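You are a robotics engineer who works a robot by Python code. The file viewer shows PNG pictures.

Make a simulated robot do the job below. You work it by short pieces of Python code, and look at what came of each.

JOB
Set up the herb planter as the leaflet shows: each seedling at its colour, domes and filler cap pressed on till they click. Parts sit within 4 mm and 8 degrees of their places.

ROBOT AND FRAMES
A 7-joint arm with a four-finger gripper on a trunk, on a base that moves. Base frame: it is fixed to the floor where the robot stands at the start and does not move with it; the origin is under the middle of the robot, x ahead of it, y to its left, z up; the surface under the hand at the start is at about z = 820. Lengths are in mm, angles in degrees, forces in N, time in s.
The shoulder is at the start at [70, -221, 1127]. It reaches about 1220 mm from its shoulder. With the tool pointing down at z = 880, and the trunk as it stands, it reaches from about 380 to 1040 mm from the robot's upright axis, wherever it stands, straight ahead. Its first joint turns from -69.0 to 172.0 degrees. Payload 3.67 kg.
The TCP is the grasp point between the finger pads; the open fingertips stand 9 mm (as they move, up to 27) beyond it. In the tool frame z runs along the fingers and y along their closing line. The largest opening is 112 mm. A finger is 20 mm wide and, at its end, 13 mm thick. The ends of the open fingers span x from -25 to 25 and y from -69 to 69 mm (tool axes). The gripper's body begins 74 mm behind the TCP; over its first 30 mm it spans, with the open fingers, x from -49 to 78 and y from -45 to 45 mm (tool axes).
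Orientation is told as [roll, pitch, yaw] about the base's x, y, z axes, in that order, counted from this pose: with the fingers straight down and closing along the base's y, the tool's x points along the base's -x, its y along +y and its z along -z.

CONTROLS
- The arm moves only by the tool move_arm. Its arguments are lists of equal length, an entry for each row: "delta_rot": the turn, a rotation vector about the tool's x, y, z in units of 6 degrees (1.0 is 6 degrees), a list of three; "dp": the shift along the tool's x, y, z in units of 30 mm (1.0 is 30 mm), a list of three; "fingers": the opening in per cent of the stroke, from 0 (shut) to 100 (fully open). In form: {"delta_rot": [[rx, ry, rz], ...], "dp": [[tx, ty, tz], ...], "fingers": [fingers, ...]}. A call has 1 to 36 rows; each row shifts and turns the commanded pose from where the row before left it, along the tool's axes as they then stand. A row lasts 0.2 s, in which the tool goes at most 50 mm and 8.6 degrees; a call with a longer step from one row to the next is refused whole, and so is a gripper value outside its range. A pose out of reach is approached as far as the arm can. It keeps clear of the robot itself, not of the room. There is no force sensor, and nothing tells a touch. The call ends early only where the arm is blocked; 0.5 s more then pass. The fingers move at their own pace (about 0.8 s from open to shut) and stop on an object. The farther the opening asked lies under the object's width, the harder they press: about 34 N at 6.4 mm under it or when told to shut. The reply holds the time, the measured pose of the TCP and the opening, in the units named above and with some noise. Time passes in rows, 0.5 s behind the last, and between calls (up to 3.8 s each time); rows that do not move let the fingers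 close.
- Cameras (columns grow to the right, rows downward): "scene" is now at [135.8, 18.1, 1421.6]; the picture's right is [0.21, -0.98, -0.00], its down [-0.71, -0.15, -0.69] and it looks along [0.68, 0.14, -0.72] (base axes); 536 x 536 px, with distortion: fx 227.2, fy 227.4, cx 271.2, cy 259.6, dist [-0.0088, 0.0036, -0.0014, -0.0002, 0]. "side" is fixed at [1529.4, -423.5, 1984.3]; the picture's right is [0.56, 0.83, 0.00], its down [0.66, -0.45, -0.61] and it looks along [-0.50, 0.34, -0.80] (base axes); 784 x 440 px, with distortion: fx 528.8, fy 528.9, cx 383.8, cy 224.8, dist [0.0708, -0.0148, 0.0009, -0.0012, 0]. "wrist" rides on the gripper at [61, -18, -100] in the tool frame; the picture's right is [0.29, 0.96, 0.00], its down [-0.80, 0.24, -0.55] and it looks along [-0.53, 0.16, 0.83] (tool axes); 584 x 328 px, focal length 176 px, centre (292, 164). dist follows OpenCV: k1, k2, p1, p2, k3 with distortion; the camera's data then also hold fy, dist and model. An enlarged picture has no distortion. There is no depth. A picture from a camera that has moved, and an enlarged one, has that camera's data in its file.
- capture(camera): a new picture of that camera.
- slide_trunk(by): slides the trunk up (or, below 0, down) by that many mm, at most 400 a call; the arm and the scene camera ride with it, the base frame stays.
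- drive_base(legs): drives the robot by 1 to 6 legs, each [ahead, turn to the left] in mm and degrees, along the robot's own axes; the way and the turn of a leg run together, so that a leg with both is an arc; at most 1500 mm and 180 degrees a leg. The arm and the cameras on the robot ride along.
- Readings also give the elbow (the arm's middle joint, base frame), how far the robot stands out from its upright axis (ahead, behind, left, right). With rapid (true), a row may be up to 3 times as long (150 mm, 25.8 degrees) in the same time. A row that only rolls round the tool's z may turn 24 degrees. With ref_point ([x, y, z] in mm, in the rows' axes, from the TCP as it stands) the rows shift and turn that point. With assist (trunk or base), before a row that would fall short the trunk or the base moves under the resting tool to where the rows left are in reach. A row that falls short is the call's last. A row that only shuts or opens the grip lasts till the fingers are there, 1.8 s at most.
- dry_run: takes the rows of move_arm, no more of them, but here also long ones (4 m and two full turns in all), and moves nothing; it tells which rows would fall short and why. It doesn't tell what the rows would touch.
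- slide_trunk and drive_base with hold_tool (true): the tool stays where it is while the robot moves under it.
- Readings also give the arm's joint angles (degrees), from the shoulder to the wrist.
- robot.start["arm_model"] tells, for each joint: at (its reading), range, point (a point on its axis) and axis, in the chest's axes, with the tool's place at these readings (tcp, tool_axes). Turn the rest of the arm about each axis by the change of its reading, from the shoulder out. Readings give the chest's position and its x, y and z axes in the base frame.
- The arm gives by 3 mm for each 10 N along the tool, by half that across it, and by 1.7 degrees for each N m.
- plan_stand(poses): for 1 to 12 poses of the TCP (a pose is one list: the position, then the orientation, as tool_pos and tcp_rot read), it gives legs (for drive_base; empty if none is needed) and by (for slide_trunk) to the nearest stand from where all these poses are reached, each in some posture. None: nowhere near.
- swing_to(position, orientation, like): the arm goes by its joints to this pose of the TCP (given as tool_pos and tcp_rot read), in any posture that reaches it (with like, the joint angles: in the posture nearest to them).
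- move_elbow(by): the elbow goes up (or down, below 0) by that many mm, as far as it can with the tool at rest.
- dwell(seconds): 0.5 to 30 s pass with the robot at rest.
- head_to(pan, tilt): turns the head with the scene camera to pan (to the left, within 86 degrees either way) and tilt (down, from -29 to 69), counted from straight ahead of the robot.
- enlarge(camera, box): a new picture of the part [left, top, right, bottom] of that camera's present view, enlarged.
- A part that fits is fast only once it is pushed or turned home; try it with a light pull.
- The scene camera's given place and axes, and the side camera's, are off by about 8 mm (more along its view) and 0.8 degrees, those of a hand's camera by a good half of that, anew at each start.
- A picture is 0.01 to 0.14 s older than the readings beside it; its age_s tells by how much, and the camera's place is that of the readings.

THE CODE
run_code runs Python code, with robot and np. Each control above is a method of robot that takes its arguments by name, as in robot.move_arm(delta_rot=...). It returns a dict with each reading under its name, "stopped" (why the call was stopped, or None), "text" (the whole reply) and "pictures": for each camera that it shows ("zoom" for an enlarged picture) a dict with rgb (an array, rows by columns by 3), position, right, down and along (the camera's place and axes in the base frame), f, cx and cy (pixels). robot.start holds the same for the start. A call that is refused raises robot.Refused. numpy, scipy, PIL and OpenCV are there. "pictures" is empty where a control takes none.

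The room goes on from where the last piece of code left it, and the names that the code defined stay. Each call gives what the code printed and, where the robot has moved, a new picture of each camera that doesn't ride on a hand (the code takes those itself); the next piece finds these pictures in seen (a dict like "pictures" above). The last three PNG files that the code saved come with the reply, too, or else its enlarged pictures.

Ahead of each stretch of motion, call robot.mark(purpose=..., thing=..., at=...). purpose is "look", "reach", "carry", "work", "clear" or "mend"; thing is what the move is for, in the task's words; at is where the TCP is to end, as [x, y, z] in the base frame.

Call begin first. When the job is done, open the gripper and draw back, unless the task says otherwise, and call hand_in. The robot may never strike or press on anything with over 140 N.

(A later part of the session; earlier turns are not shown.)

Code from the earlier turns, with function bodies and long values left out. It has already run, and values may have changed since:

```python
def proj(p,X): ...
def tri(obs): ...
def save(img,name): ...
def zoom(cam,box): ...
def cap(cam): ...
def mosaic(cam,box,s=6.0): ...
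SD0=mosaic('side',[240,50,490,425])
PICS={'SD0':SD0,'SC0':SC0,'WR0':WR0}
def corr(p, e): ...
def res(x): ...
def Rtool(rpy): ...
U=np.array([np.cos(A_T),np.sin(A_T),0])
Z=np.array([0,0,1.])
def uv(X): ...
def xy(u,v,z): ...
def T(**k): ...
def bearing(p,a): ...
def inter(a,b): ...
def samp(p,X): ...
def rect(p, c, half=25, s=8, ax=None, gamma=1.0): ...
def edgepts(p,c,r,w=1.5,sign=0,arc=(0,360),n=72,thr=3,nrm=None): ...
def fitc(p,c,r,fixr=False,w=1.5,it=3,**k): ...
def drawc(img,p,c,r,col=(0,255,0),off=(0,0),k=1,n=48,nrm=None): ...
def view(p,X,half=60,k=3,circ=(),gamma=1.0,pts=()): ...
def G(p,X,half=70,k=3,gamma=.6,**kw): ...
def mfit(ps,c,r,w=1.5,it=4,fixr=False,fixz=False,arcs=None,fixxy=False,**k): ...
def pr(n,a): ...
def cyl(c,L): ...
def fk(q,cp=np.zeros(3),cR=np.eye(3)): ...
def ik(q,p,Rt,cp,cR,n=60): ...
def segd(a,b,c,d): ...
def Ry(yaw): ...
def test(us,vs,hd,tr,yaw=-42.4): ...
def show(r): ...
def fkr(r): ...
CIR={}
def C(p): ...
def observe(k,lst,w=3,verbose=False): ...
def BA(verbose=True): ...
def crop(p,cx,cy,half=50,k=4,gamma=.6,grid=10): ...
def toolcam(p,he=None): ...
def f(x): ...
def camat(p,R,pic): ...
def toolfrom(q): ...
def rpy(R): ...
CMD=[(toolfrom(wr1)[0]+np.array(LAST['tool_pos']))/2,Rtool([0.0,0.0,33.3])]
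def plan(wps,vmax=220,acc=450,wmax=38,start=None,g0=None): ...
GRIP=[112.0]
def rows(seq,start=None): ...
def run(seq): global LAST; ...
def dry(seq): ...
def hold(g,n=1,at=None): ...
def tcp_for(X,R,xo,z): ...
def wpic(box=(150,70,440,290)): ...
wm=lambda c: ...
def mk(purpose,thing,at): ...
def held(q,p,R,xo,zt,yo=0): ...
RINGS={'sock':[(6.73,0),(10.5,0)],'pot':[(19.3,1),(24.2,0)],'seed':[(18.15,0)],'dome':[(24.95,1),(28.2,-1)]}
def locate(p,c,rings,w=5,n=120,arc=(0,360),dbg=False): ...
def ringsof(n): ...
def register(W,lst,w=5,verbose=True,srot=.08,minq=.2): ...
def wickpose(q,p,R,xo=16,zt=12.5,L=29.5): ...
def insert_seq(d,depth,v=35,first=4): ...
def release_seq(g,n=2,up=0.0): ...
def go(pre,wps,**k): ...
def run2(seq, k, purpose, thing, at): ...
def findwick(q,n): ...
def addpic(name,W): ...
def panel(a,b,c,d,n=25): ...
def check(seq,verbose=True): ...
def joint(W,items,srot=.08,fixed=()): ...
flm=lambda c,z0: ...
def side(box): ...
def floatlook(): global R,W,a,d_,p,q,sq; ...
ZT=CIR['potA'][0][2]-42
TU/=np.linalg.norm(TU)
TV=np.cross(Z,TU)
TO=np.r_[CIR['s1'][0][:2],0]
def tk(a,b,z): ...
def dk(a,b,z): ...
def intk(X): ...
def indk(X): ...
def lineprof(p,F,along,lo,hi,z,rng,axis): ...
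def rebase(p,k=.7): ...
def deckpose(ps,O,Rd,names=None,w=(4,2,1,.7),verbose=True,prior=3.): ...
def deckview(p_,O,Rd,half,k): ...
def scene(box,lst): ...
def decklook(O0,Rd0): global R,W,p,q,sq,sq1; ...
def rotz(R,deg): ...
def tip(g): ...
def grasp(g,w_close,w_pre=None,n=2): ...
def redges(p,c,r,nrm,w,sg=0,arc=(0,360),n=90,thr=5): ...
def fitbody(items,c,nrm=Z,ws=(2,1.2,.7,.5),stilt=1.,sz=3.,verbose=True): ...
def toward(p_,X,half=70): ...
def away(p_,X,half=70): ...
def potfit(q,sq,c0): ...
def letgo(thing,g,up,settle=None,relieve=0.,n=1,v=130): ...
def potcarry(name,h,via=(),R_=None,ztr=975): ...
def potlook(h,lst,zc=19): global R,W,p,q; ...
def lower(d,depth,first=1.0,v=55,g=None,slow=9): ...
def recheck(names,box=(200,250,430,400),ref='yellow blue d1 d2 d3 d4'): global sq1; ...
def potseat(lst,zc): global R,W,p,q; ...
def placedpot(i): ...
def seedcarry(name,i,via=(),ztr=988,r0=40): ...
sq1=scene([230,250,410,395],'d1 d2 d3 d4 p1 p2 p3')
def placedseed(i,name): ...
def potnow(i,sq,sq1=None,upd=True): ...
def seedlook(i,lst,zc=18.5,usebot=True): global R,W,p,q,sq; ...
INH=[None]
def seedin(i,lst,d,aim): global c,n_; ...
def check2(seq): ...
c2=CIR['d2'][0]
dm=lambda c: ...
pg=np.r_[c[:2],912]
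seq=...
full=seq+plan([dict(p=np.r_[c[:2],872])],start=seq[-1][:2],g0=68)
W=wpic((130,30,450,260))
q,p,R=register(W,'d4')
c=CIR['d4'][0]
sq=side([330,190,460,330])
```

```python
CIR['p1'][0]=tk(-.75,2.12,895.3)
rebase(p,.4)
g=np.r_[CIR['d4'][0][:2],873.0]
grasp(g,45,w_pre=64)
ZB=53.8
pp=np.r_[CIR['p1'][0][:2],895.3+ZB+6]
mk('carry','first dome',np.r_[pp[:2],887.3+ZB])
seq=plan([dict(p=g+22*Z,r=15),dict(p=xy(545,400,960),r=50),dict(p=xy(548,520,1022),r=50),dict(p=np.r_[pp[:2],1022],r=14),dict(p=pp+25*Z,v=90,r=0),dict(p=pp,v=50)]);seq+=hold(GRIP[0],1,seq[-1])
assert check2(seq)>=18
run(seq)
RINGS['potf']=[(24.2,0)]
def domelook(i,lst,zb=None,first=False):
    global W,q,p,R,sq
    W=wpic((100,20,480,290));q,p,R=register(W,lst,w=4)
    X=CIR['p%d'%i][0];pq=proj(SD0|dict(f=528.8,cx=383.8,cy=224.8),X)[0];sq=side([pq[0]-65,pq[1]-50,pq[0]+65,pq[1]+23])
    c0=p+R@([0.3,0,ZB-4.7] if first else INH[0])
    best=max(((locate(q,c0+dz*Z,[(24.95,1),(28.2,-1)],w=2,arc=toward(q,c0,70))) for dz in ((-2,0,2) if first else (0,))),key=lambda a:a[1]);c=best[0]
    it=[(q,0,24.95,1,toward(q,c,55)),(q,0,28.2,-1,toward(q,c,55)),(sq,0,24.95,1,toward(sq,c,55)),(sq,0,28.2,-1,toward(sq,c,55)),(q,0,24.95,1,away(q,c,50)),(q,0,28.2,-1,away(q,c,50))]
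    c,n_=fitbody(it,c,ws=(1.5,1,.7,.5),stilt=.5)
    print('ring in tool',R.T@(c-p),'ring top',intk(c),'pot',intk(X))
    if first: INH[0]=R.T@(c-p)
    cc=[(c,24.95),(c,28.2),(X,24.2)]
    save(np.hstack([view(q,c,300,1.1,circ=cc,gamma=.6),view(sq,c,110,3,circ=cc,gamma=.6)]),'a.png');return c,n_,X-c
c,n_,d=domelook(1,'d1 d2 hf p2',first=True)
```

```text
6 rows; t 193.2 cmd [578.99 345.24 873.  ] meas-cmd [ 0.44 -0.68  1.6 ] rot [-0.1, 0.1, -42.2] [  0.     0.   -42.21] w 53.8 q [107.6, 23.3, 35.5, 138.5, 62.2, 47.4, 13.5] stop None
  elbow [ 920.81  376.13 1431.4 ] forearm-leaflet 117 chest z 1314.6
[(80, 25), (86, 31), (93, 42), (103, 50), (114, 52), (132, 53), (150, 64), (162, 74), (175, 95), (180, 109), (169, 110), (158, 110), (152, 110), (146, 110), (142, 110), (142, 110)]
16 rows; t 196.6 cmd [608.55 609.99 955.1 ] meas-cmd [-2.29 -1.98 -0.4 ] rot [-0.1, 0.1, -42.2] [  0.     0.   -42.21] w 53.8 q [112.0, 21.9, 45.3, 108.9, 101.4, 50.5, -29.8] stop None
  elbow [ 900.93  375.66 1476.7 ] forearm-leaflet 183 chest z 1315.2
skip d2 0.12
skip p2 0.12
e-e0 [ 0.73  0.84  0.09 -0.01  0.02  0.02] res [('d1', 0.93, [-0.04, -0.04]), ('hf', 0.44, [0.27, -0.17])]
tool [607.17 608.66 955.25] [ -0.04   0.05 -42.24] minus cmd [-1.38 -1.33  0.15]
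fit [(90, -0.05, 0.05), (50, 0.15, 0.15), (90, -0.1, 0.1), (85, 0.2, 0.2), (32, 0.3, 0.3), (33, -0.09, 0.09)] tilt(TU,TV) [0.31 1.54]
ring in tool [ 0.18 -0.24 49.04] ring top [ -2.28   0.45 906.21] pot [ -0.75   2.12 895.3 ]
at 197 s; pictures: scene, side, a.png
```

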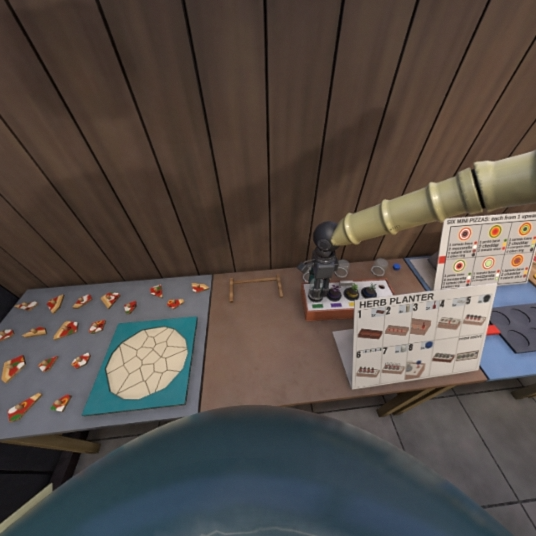

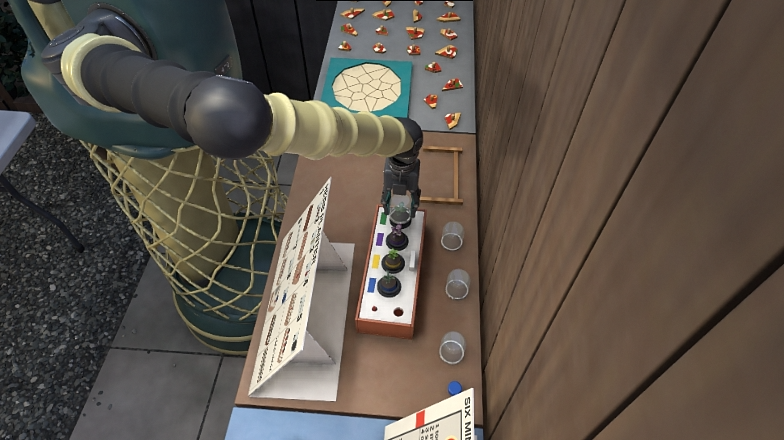

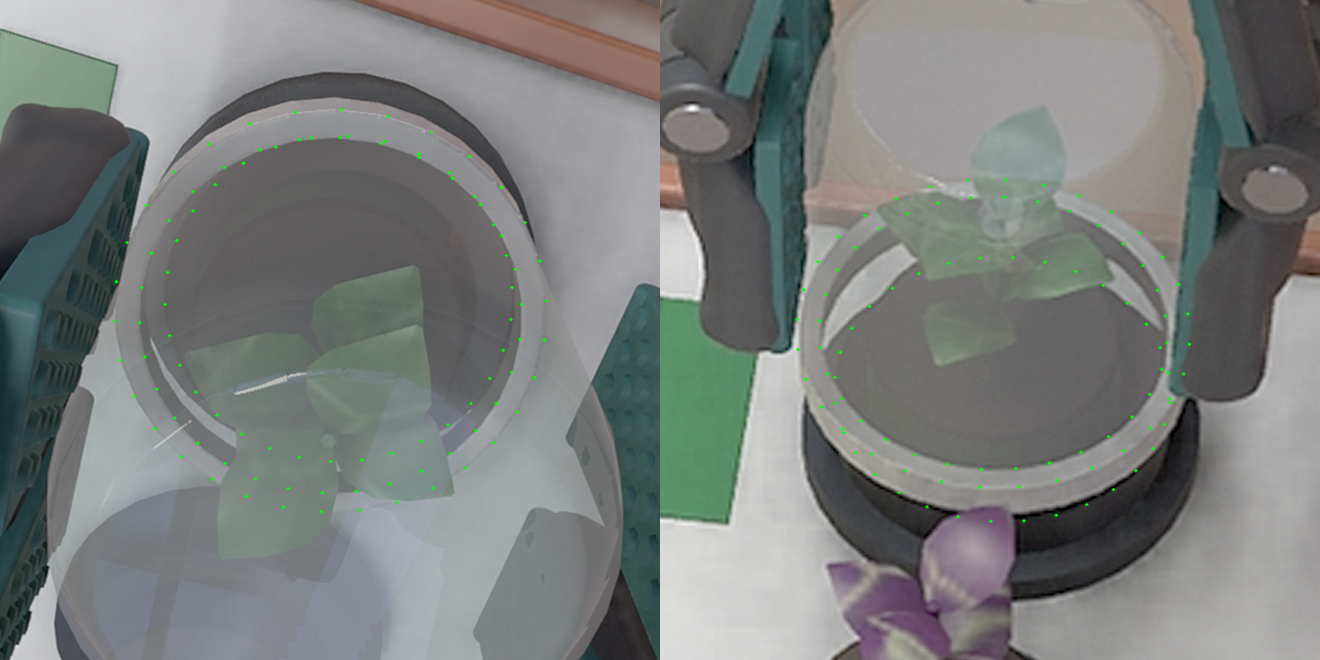

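```python
def domelook(i,lst,first=False):
    global W,q,p,R,sq
    W=wpic((100,20,480,290));q,p,R=register(W,lst,w=4,verbose=False);print('tool minus cmd',uv(p-CMD[0]),rpy(R))
    X=CIR['p%d'%i][0];pq=proj(SD0|dict(f=528.8,cx=383.8,cy=224.8),X)[0];sq=side([pq[0]-65,pq[1]-50,pq[0]+65,pq[1]+23])
    c0=p+R@([0.3,0,ZB-4.7] if first else INH[0])
    best=max(((locate(q,c0+dz*Z,[(24.9,1),(28.35,-1)],w=2,arc=toward(q,c0,70))) for dz in ((-2,0,2) if first else (0,))),key=lambda a:a[1]);c=best[0]
    it=[(q,0,24.9,1,toward(q,c,70)),(q,0,28.35,-1,toward(q,c,55)),(sq,0,24.9,1,toward(sq,c,70)),(sq,0,28.35,-1,toward(sq,c,55))]
    c,n_=fitbody(it,c,ws=(1.5,1,.7,.5),stilt=.02)
    a=locate(sq,X-12.7*Z,[(28.9,0)],w=2.5,arc=(-75,75));b=locate(q,X-12.7*Z,[(28.9,0)],w=2.5,arc=toward(q,X,40))
    print('ring in tool',R.T@(c-p),'ring top',intk(c),'pot',intk(X),'flange foot now',intk(a[0]),round(a[1],2),intk(b[0]),round(b[1],2))
    if first: INH[0]=R.T@(c-p)
    cc=[(c,24.9),(c,28.35),(X-12.7*Z,28.9)]
    save(np.hstack([view(q,c,300,1,circ=cc,gamma=.6),view(sq,c,100,3,circ=cc,gamma=.6)]),'a.png');return c,n_,X-c
def step(d,dz,n=2):
    t=CMD[0]+np.r_[d[:2],0];return [(t-dz*f*Z,CMD[1].copy(),GRIP[0]) for f in ([.3,1] if n==2 else np.linspace(0,1,n+1)[1:]**1.5)]
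run(step(1.15*TU+1.3*TV,4.0)+hold(GRIP[0],0))
c,n_,d=domelook(1,'d1 d2 hf',first=True)
```

```text
2 rows; t 197.4 cmd [609.76 611.22 951.1 ] meas-cmd [-0.96 -1.27  0.2 ] rot [-0.1, 0.1, -42.2] [  0.     0.   -42.21] w 53.8 q [111.6, 21.9, 45.2, 108.5, 101.2, 50.4, -30.1] stop None
  elbow [ 903.64  377.09 1474.8 ] forearm-leaflet 181 chest z 1315.2
tool minus cmd [ 0.   -0.44 -0.36] [ -0.07   0.06 -42.22]
fit [(90, -0.04, 0.04), (56, 0.06, 0.08), (87, -0.05, 0.05), (73, 0.05, 0.1)] tilt(TU,TV) [0.   0.01]
ring in tool [ 0.15 -0.15 49.05] ring top [  0.22   2.77 901.68] pot [ -0.75   2.12 895.3 ] flange foot now [ -0.76   2.19 882.6 ] 0.77 [ -0.97   1.97 882.6 ] 1.0
at 197 s; pictures: scene, side, a.png
```

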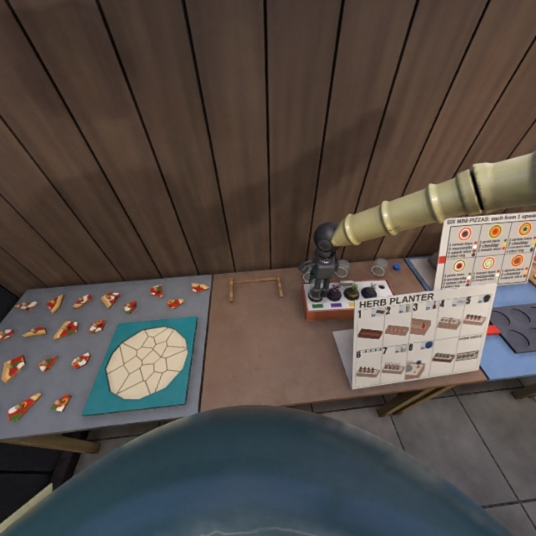

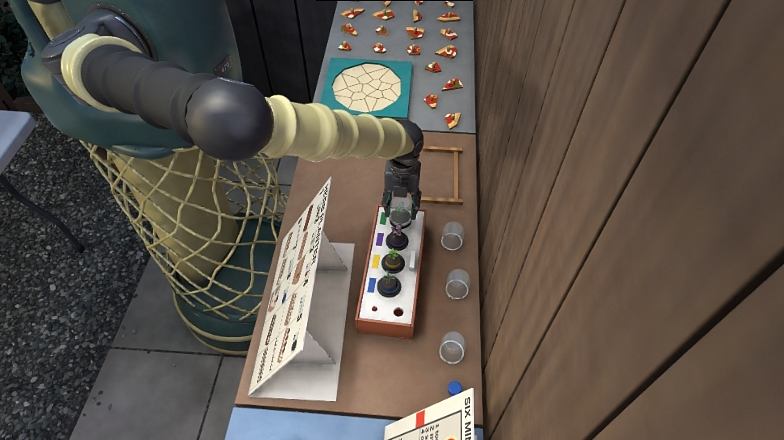

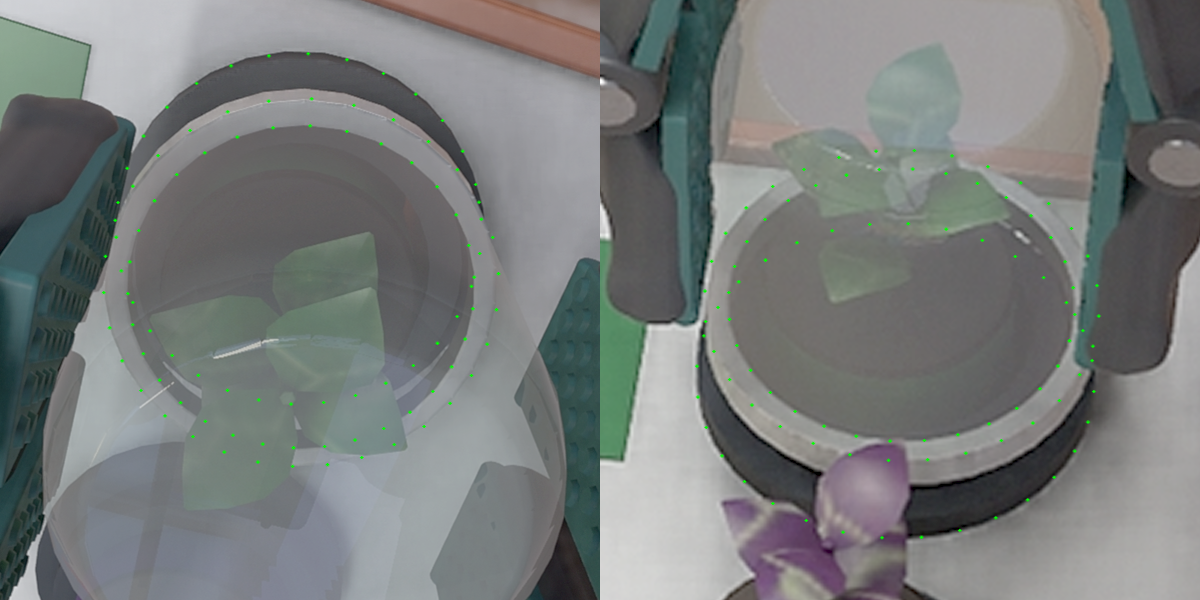

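```python
run(step(-.65*TU-.45*TV,4.8,3))
c,n_,d=domelook(1,'d1 d2 hf')
```

```text
3 rows; t 198.3 cmd [609.09 610.81 946.3 ] meas-cmd [-0.62 -2.03  0.7 ] rot [-0.1, 0.1, -42.2] [  0.     0.   -42.21] w 53.8 q [111.3, 21.7, 45.0, 108.5, 100.8, 50.1, -29.8] stop None
  elbow [ 902.33  377.58 1472.3 ] forearm-leaflet 178 chest z 1315.2
tool minus cmd [-0.   -1.39  0.7 ] [ -0.06   0.06 -42.21]
fit [(90, 0.01, 0.06), (57, 0.1, 0.11), (80, -0.05, 0.1), (67, 0.05, 0.06)] tilt(TU,TV) [-0.15  2.93]
ring in tool [ 0.1  -0.24 49.53] ring top [ -0.33   1.29 897.46] pot [ -0.75   2.12 895.3 ] flange foot now [ -0.62   2.23 882.6 ] 0.75 [ -0.92   1.61 882.6 ] 1.0
at 198 s; pictures: scene, side, a.png
```

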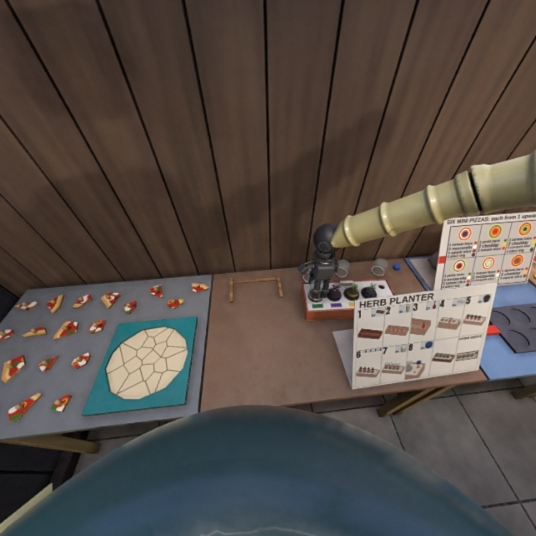

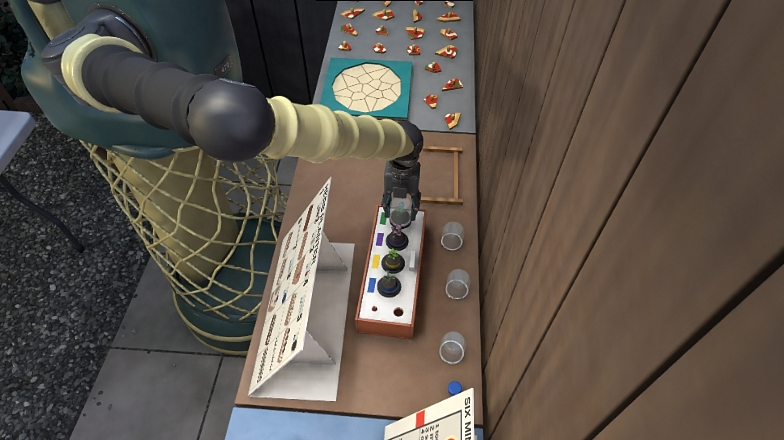

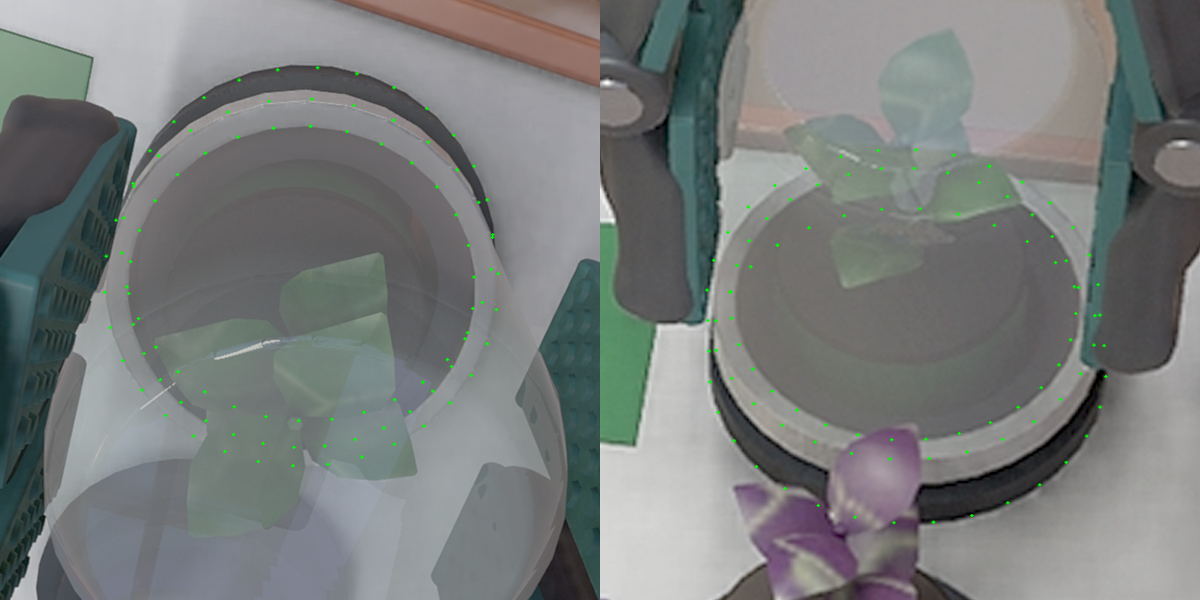

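```python
mk('work','first dome',np.r_[CMD[0][:2],941])
def press(depth,d=np.zeros(3)):
    seq=plan([dict(p=CMD[0]+d-depth*Z,v=22)]);seq+=hold(GRIP[0],1,seq[-1]);return run(seq)
press(13.5,.2*TV)
def domelook(i,lst,first=False,dzs=(0,)):
    global W,q,p,R,sq
    W=wpic((100,20,480,290));q,p,R=register(W,lst,w=4,verbose=False);print('tool minus cmd',uv(p-CMD[0]),rpy(R),'tool',intk(p))
    X=CIR['p%d'%i][0];pq=proj(SD0|dict(f=528.8,cx=383.8,cy=224.8),X)[0];sq=side([pq[0]-65,pq[1]-50,pq[0]+65,pq[1]+23])
    c0=p+R@([0.2,0,ZB-4.7] if first else INH[0])
    best=max(((locate(q,c0+dz*Z,[(24.9,1),(28.35,-1)],w=2,arc=toward(q,c0,70))) for dz in ((-2,0,2) if first else dzs)),key=lambda a:a[1]);c=best[0]
    a=mfit([q,sq],c,24.9,w=1.5,fixr=True,sign=1,thr=4,arcs=[toward(q,c,75),toward(sq,c,75)]);c=a[0]
    f1=locate(sq,X-12.7*Z,[(28.9,0)],w=2.5,arc=(-75,75));f2=locate(q,X-12.7*Z,[(28.9,0)],w=2.5,arc=toward(q,X,40))
    print('ring in tool',R.T@(c-p),'ring top',intk(c),a[2:],'pot',intk(X),'flange foot now',intk(f1[0]),round(f1[1],2),intk(f2[0]),round(f2[1],2))
    if first: INH[0]=R.T@(c-p)
    cc=[(c,24.9),(c,28.35),(X-12.7*Z,28.9)]
    save(np.hstack([view(q,c,300,1,circ=cc,gamma=.6),view(sq,c,100,3,circ=cc,gamma=.6)]),'a.png');return c,Z,X-c
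c,n_,d=domelook(1,'d1 d2 hf',dzs=(0,2,4,6))
```

```text
5 rows; t 199.4 cmd [609.1  611.01 932.8 ] meas-cmd [-0.72 -2.43  9.3 ] rot [0.1, 0.2, -42.2] [  0.     0.   -42.21] w 53.8 q [110.8, 21.6, 44.9, 108.1, 100.5, 49.7, -29.7] stop None
  elbow [ 903.16  380.83 1469.7 ] forearm-leaflet 174 chest z 1315.8
tool minus cmd [-0.25 -1.48  9.44] [  0.14   0.18 -42.23] tool [ -0.42   1.68 942.24]
ring in tool [ 0.14 -0.09 49.12] ring top [ -0.72   1.71 893.13] (0.1, [72, 67]) pot [ -0.75   2.12 895.3 ] flange foot now [ -0.49   1.89 882.6 ] 0.76 [ -0.73   1.56 882.6 ] 1.0
at 199 s; pictures: scene, side, a.png
```

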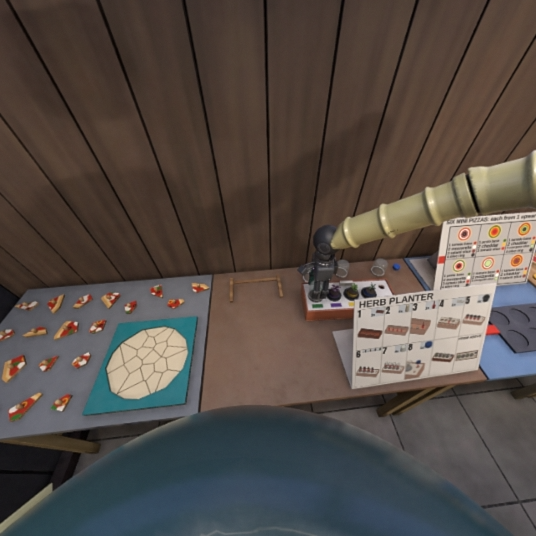

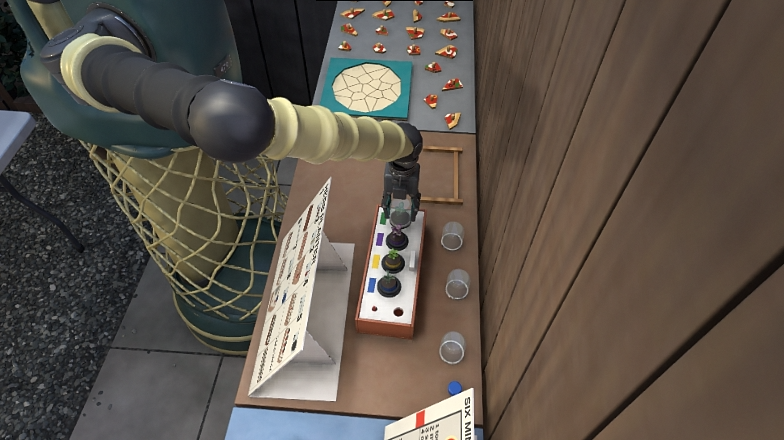

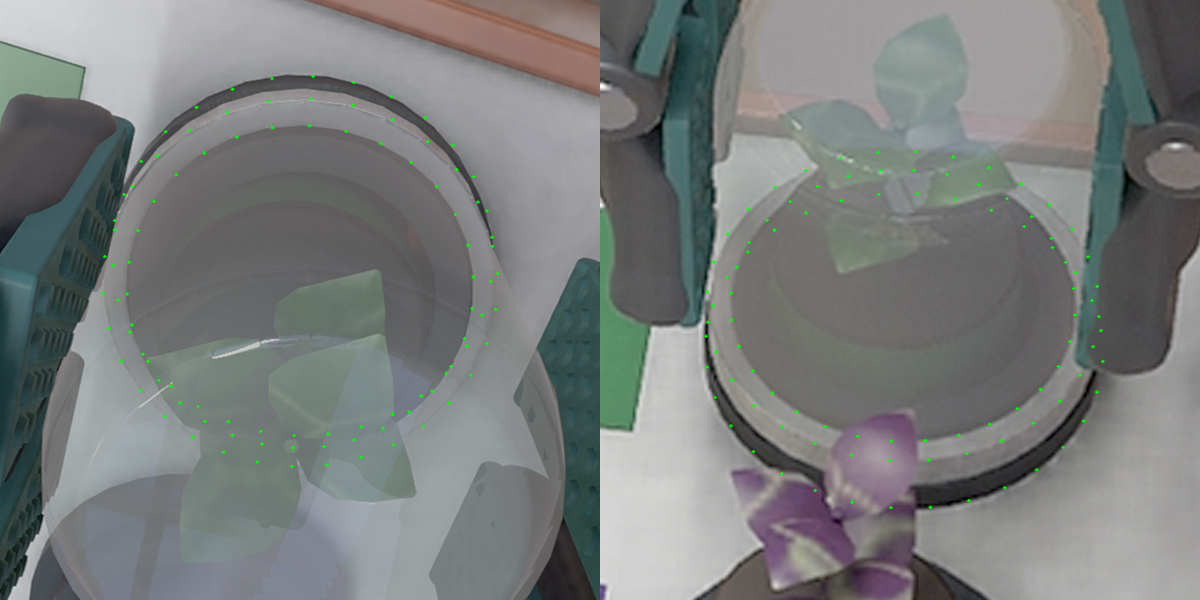

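```python
def pull(up):
    seq=plan([dict(p=CMD[0]+up*Z,v=35)]);return run(seq)
pull(8.9+4)
c,n_,d=domelook(1,'d1 d2 hf')
def gapview(c):
    cc=[(c,28.35),(c-6*Z,28.35),(np.r_[c[:2],882.5],28.9),(c-10.8*Z,28.9)]
    save(np.hstack([view(sq,c+14*U,70,5,gamma=.6),view(sq,c+14*U,70,5,circ=cc,gamma=.6)]),'a.png')
gapview(c)
```

```text
3 rows; t 200.4 cmd [609.1  611.01 945.7 ] meas-cmd [ 0.74  0.05 -1.4 ] rot [-0.2, 0.1, -42.2] [  0.     0.   -42.21] w 53.8 q [111.2, 21.8, 45.0, 108.3, 100.8, 50.1, -29.9] stop None
  elbow [ 903.26  376.92 1469.2 ] forearm-leaflet 177 chest z 1315.0
tool minus cmd [ 0.62 -0.47 -1.81] [ -0.21   0.06 -42.24] tool [  0.39   2.73 943.89]
ring in tool [ 0.21 -0.19 48.77] ring top [  0.13   2.37 895.12] (0.05, [72, 66]) pot [ -0.75   2.12 895.3 ] flange foot now [ -1.01   2.28 882.6 ] 0.79 [  0.49   2.39 882.6 ] 1.0
at 200 s; pictures: scene, side, a.png
```

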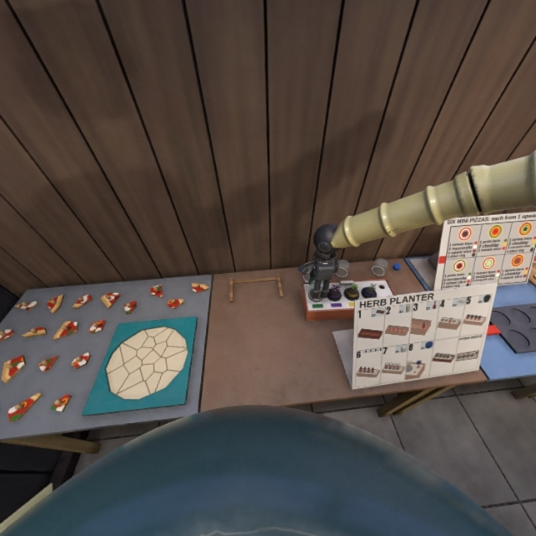

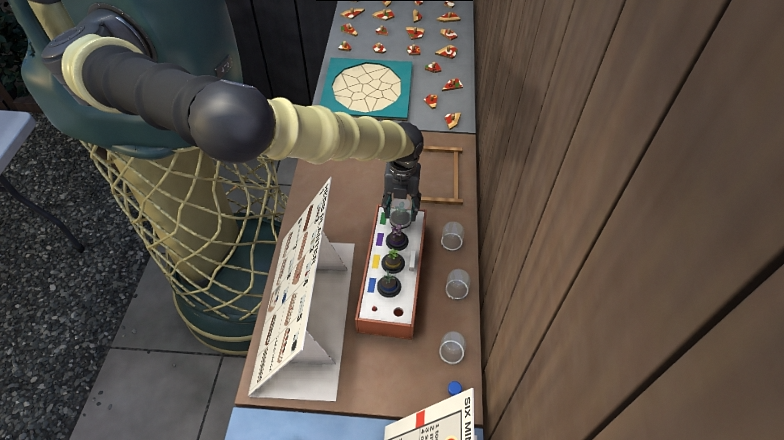

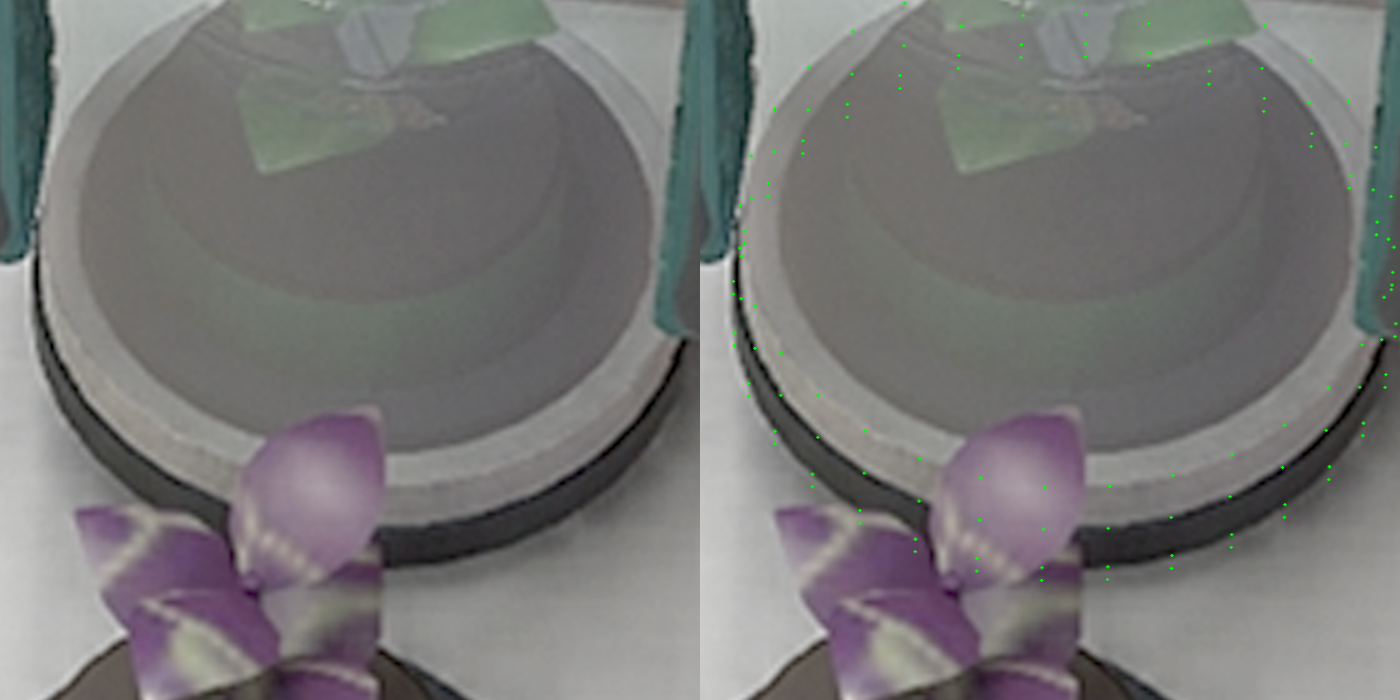

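```python
def setdown(d,dz):
    t=CMD[0]+np.r_[d[:2],0];return [(t,CMD[1].copy(),GRIP[0]),(t-dz*Z,CMD[1].copy(),GRIP[0])]
def domeoff(name,d,dz,g=66,up=990):
    pre=setdown(d,dz);c=pre[-1][0];pre+=[(c+.8*Z,CMD[1].copy(),g)]*2
    mk('clear',name,np.r_[c[:2],up]);return run(go(pre,[dict(p=np.r_[c[:2],up],v=140)]))
domeoff('first dome',-.3*TU-1.1*TV,4.2)
sq=side([340,190,480,370])
for n in('d1','d2','d3'): a=locate(sq,CIR[n][0],ringsof(n),w=4);print(n,(uv(a[0])-uv(CIR[n][0]))[:2],round(a[1],2));assert a[1]>.4 and np.linalg.norm(a[0]-CIR[n][0])<1.5
CMD[0]=CMD[0]+xy(0,-.6,0)
pg=np.r_[CIR['d1'][0][:2],912]
seq=plan([dict(p=CMD[0]+6*Z+45*TV,r=25,g=67),dict(p=pg+50*Z,r=35),dict(p=pg,v=110)])
m=check(seq);assert min(m)>14
mk('reach','second dome',np.r_[pg[:2],873])
run(seq)
W=wpic((130,30,450,260));q,p,R=register(W,'d1 d2');print('in tool',R.T@(CIR['d1'][0]-p))
sq=side([330,190,460,330]);sq1=scene([230,250,410,395],'d1 d2 d3 p3 p4 hf')
def domecheck(i):
    X=np.r_[CIR['p%d'%i][0][:2],893.2]
    a=mfit([sq,sq1],X,24.9,w=2,fixr=True,sign=1,thr=4,arcs=[toward(sq,X,80),toward(sq1,X,70)]);f1=locate(sq,X-10.6*Z,[(28.9,0)],w=3,arc=(-85,85))
    print('dome',i,intk(a[0]),a[2:],'foot',intk(f1[0]),round(f1[1],2));return a[0]
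c=domecheck(1)
save(np.hstack([view(sq,c+20*Z,110,2.5,circ=[(c,24.9)],gamma=.7),view(sq1,c+20*Z,68.75,4,circ=[(c,24.9)],gamma=.7)]),'a.png')
```

```text
8 rows; t 202.5 cmd [608.74 609.93 990.  ] meas-cmd [0.65 0.25 0.2 ] rot [-0.1, 0.1, -42.2] [  0.     0.   -42.21] w 65.5 q [114.4, 23.1, 46.8, 109.7, 103.8, 52.8, -31.3] stop None
  elbow [ 907.03  365.02 1494.1 ] forearm-leaflet 205 chest z 1315.2
d1 [-0.14  0.09] 0.99
d2 [-0.07  0.04] 0.98
d3 [-0.08 -0.  ] 1.0
clear: forearm 156 hand 114 wall 30 q [102.  16.  49.  85. 108.  55. -46.] err 0.0
8 rows; t 204.6 cmd [623.54 749.12 912.  ] meas-cmd [-0.33 -0.18  0.8 ] rot [-0.2, 0.1, -42.2] [  0.     0.   -42.21] w 65.5 q [101.9, 15.9, 49.7, 84.7, 108.0, 55.3, -45.7] stop None
  elbow [ 862.84  426.79 1397.2 ] forearm-leaflet 225 chest z 1315.2
e-e0 [0.1  0.09 0.56 0.01 0.   0.01] res [('d1', 1.0, [-0.03, -0.02]), ('d2', 0.99, [0.08, 0.05])]
tool [623.64 749.29 910.93] [ -0.12   0.1  -42.19] minus cmd [ 0.1   0.17 -1.07]
in tool [-0.06  0.01 87.  ]
e-e0 [ 0.22  0.03 -0.   -0.01  0.    0.02] res [('d1', 0.51, [-0.07, -0.02]), ('d2', 0.68, [0.15, -0.07]), ('d3', 0.62, [0.03, 0.04]), ('p3', 0.4, [-0.14, -0.11]), ('p4', 0.44, [-0.08, -0.01]), ('hf', 0.62, [0.07, 0.15])]
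dome 1 [ -0.14   1.35 893.45] (0.05, [67, 72]) foot [ -0.12   1.41 882.6 ] 0.74
at 205 s; pictures: scene, side, a.png
```

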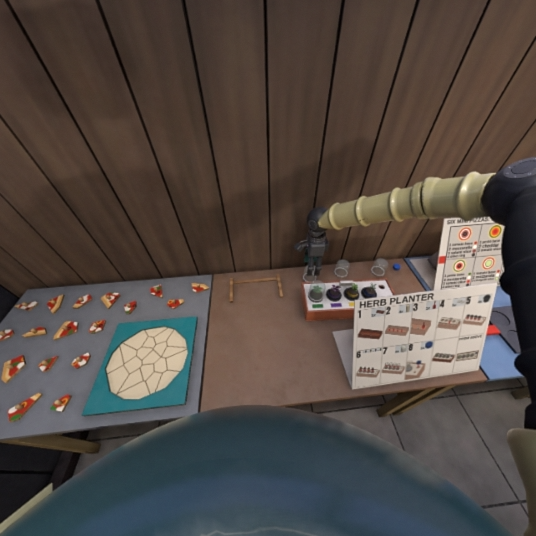

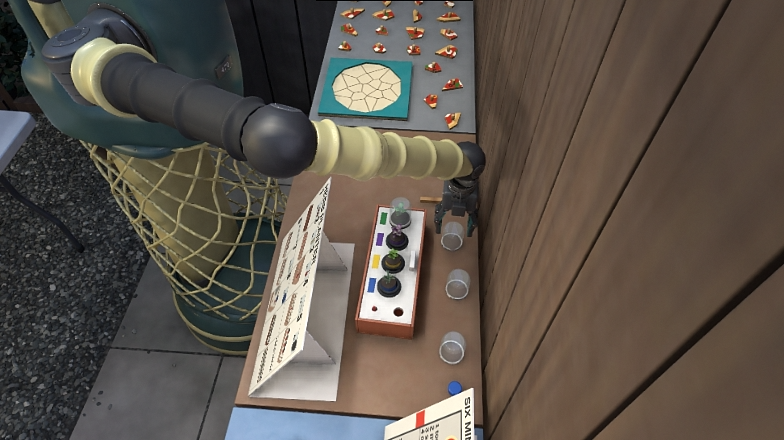

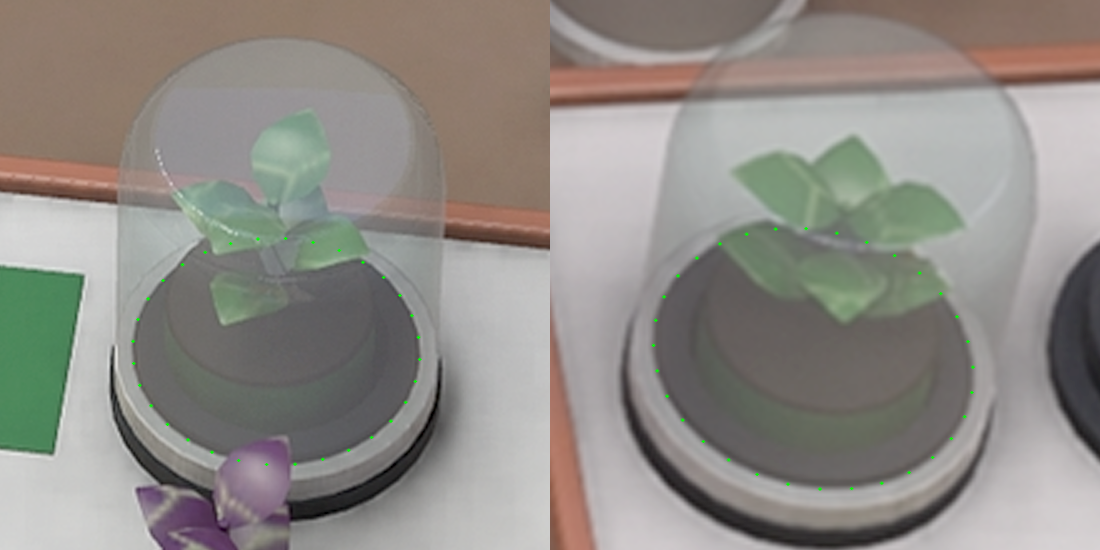

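```python
CIR['D1']=[c,24.9,'dset',{}];RINGS['dset']=[(24.9,1)]
def domecarry(name,src,i,lst):
    global c,n_,d
    g=np.r_[CIR[src][0][:2],873.0]
    grasp(g,45,w_pre=64)
    pp=np.r_[CIR['p%d'%i][0][:2],895.3+ZB+6]
    mk('carry',name,np.r_[pp[:2],942])
    dirv=(pp-g)*[1,1,0];dirv/=np.linalg.norm(dirv)
    seq=plan([dict(p=g+70*Z,r=30),dict(p=np.r_[(pp-75*dirv)[:2],1020],r=35),dict(p=np.r_[pp[:2],1022],r=12),dict(p=pp+25*Z,v=90,r=0),dict(p=pp,v=50)]);seq+=hold(GRIP[0],1,seq[-1])
    m=check(seq);assert min(m)>14
    print([intk(s_[0]-ZB*Z).round(0).tolist() for s_ in seq])
    return seq
seq=domecarry('second dome','d1',2,'')
```

```text
6 rows; t 206.4 cmd [623.54 749.12 873.  ] meas-cmd [-2.05 -0.29  0.7 ] rot [0.0, 0.1, -42.2] [  0.     0.   -42.21] w 54.7 q [99.7, 14.7, 48.0, 83.1, 107.3, 52.7, -45.5] stop None
  elbow [ 851.52  434.98 1379.2 ] forearm-leaflet 206 chest z 1315.3
clear: forearm 122 hand 104 wall 30 q [113.  28.  43. 109. 101.  51. -36.] err 0.0
[[7.0, 142.0, 828.0], [7.0, 142.0, 853.0], [10.0, 135.0, 891.0], [21.0, 110.0, 923.0], [33.0, 82.0, 952.0], [49.0, 46.0, 967.0], [62.0, 16.0, 968.0], [68.0, 2.0, 961.0], [68.0, 2.0, 944.0], [68.0, 2.0, 928.0], [68.0, 2.0, 918.0], [68.0, 2.0, 908.0], [68.0, 2.0, 901.0], [68.0, 2.0, 901.0]]
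at 206 s; pictures: scene, side
```

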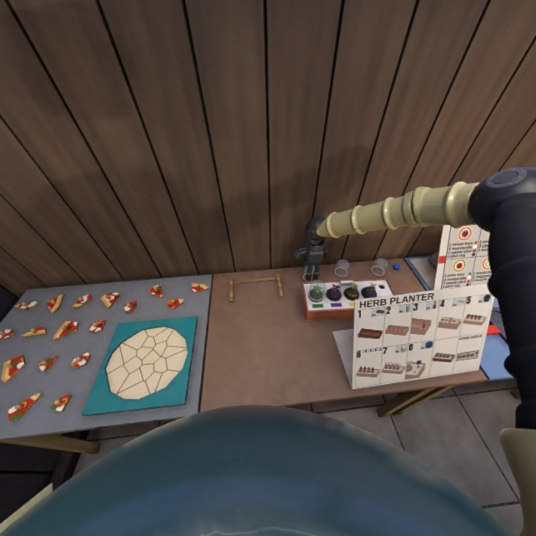

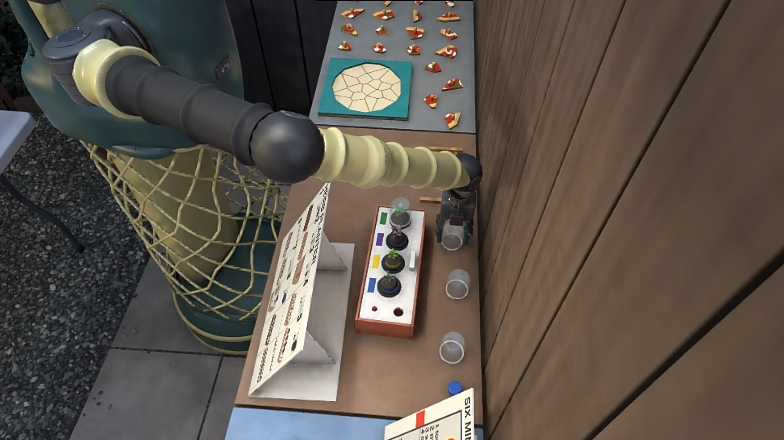

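```python
run(seq)
c,n_,d=domelook(2,'d2 d3 hf D1',first=True);print('need',intk(d+TO)[:2])
```

```text
14 rows; t 209.7 cmd [677.56 605.79 955.1 ] meas-cmd [-0.63 -2.47 -1.1 ] rot [0.0, 0.1, -42.2] [  0.     0.   -42.21] w 54.7 q [112.4, 28.5, 43.5, 108.9, 100.3, 51.3, -35.9] stop None
  elbow [ 949.72  337.51 1470.1 ] forearm-leaflet 175 chest z 1317.2
tool minus cmd [ 0.69 -0.42 -0.66] [  0.05   0.08 -42.27] tool [ 69.1    1.16 954.44]
ring in tool [-0.66  0.02 48.84] ring top [ 69.69   1.23 905.6 ] (0.05, [72, 72]) pot [ 68.39   1.55 895.3 ] flange foot now [ 68.41   1.67 882.6 ] 0.79 [ 68.23   1.54 882.6 ] 1.0
need [-1.31  0.32]
at 210 s; pictures: scene, side, a.png
```

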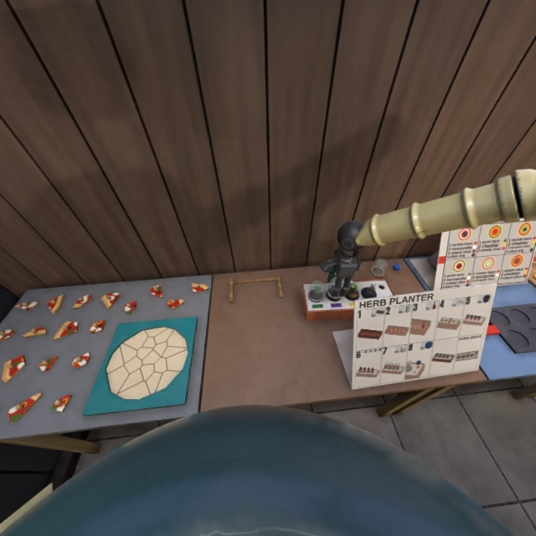

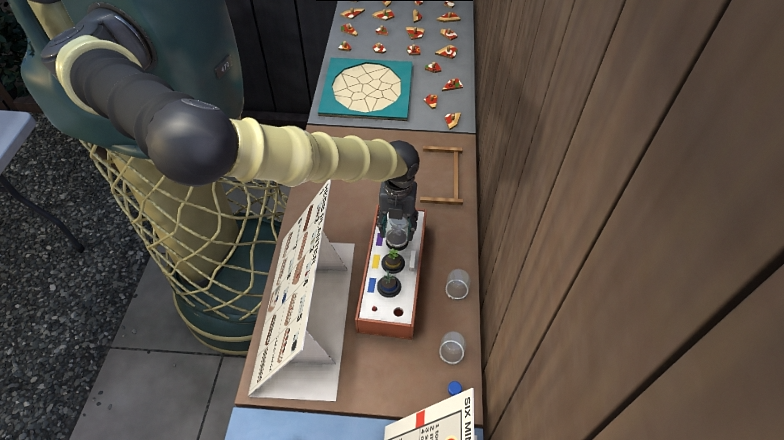

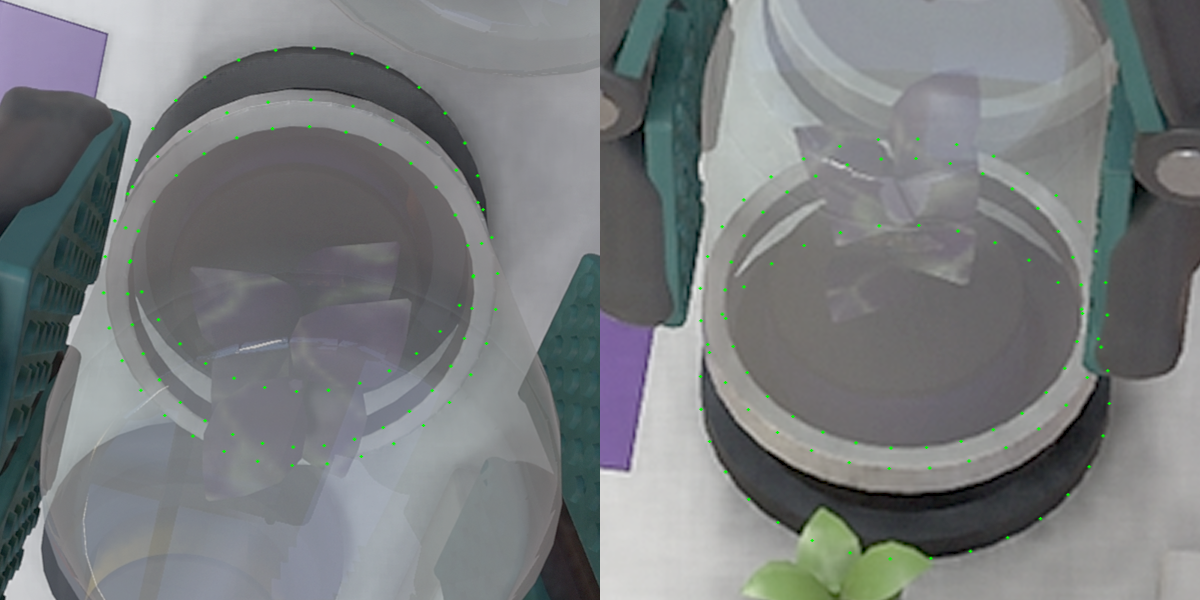

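```python
run(step(-.7*TU+.15*TV,7.3,4))
c,n_,d=domelook(2,'d2 d3 hf D1');print('need',intk(d+TO)[:2])
```

```text
4 rows; t 210.9 cmd [676.87 605.98 947.8 ] meas-cmd [ 1.23 -1.71  0.6 ] rot [0.1, 0.2, -42.3] [  0.     0.   -42.21] w 54.7 q [111.8, 28.3, 43.4, 108.6, 100.0, 50.8, -35.8] stop None
  elbow [ 947.34  342.02 1470.  ] forearm-leaflet 171 chest z 1317.2
tool minus cmd [ 1.   -0.12  0.32] [  0.11   0.22 -42.28] tool [ 68.7    1.63 948.12]
ring in tool [-0.65  0.02 48.78] ring top [ 69.15   1.75 899.34] (0.05, [72, 72]) pot [ 68.39   1.55 895.3 ] flange foot now [ 68.68   1.66 882.6 ] 0.78 [ 68.31   1.52 882.6 ] 1.0
need [-0.77 -0.2 ]
at 211 s; pictures: scene, side, a.png
```

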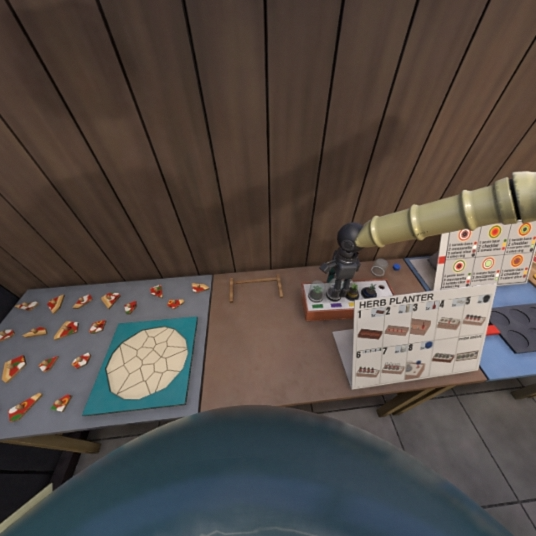

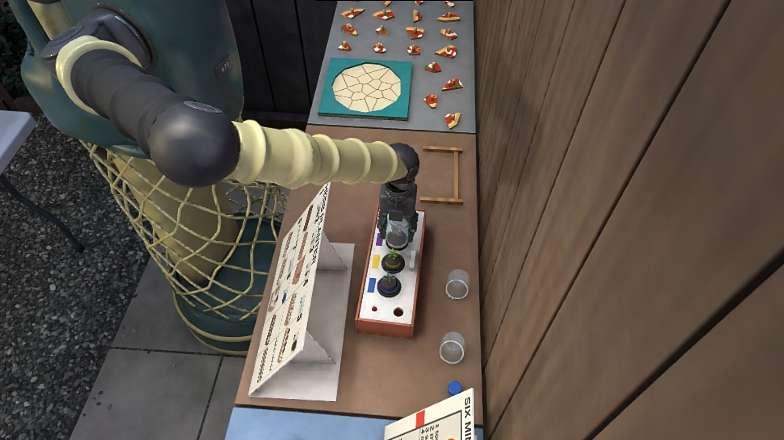

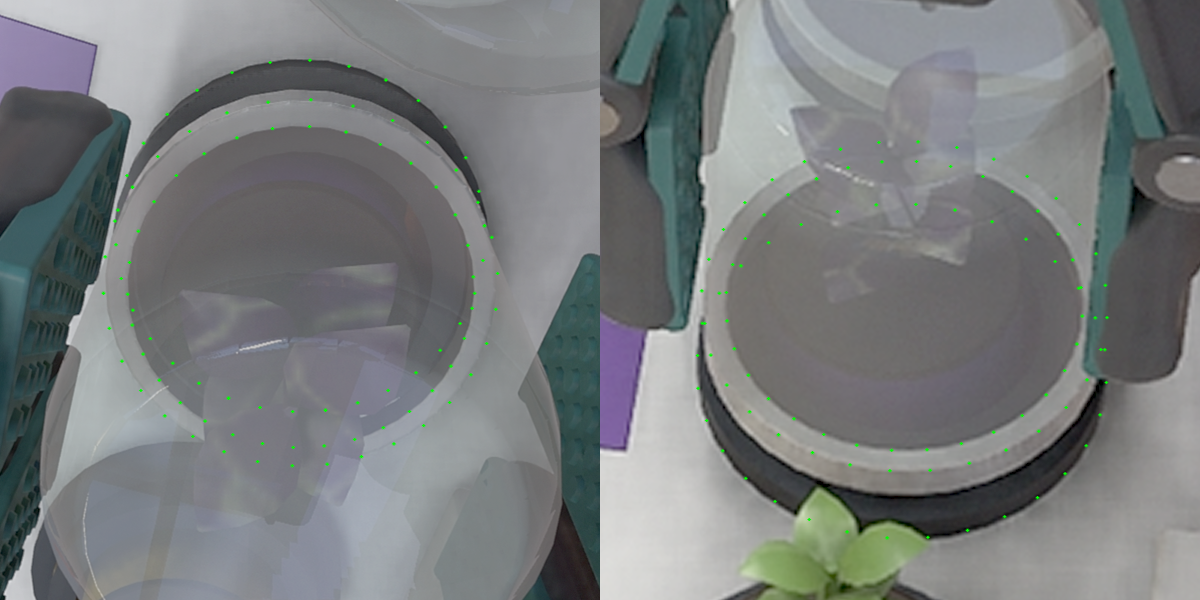

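```python
mk('work','second dome',np.r_[CMD[0][:2],942])
press(14.5,-0.4*TU)
c,n_,d=domelook(2,'d2 d3 hf D1',dzs=(0,2,4,6))
```

```text
5 rows; t 211.9 cmd [676.47 606.   933.3 ] meas-cmd [-0.31 -0.47  9.1 ] rot [-0.1, 0.2, -42.2] [  0.     0.   -42.21] w 54.7 q [111.1, 27.9, 43.4, 107.9, 99.9, 50.7, -35.9] stop None
  elbow [ 948.89  342.64 1463.3 ] forearm-leaflet 169 chest z 1318.4
tool minus cmd [0.45 0.08 8.73] [ -0.06   0.13 -42.26] tool [ 67.73   1.81 942.03]
ring in tool [-0.71  0.08 49.17] ring top [ 68.33   1.84 892.85] (0.05, [72, 72]) pot [ 68.39   1.55 895.3 ] flange foot now [ 68.67   1.96 882.6 ] 0.78 [ 68.23   1.8  882.6 ] 1.0
at 212 s; pictures: scene, side, a.png
```

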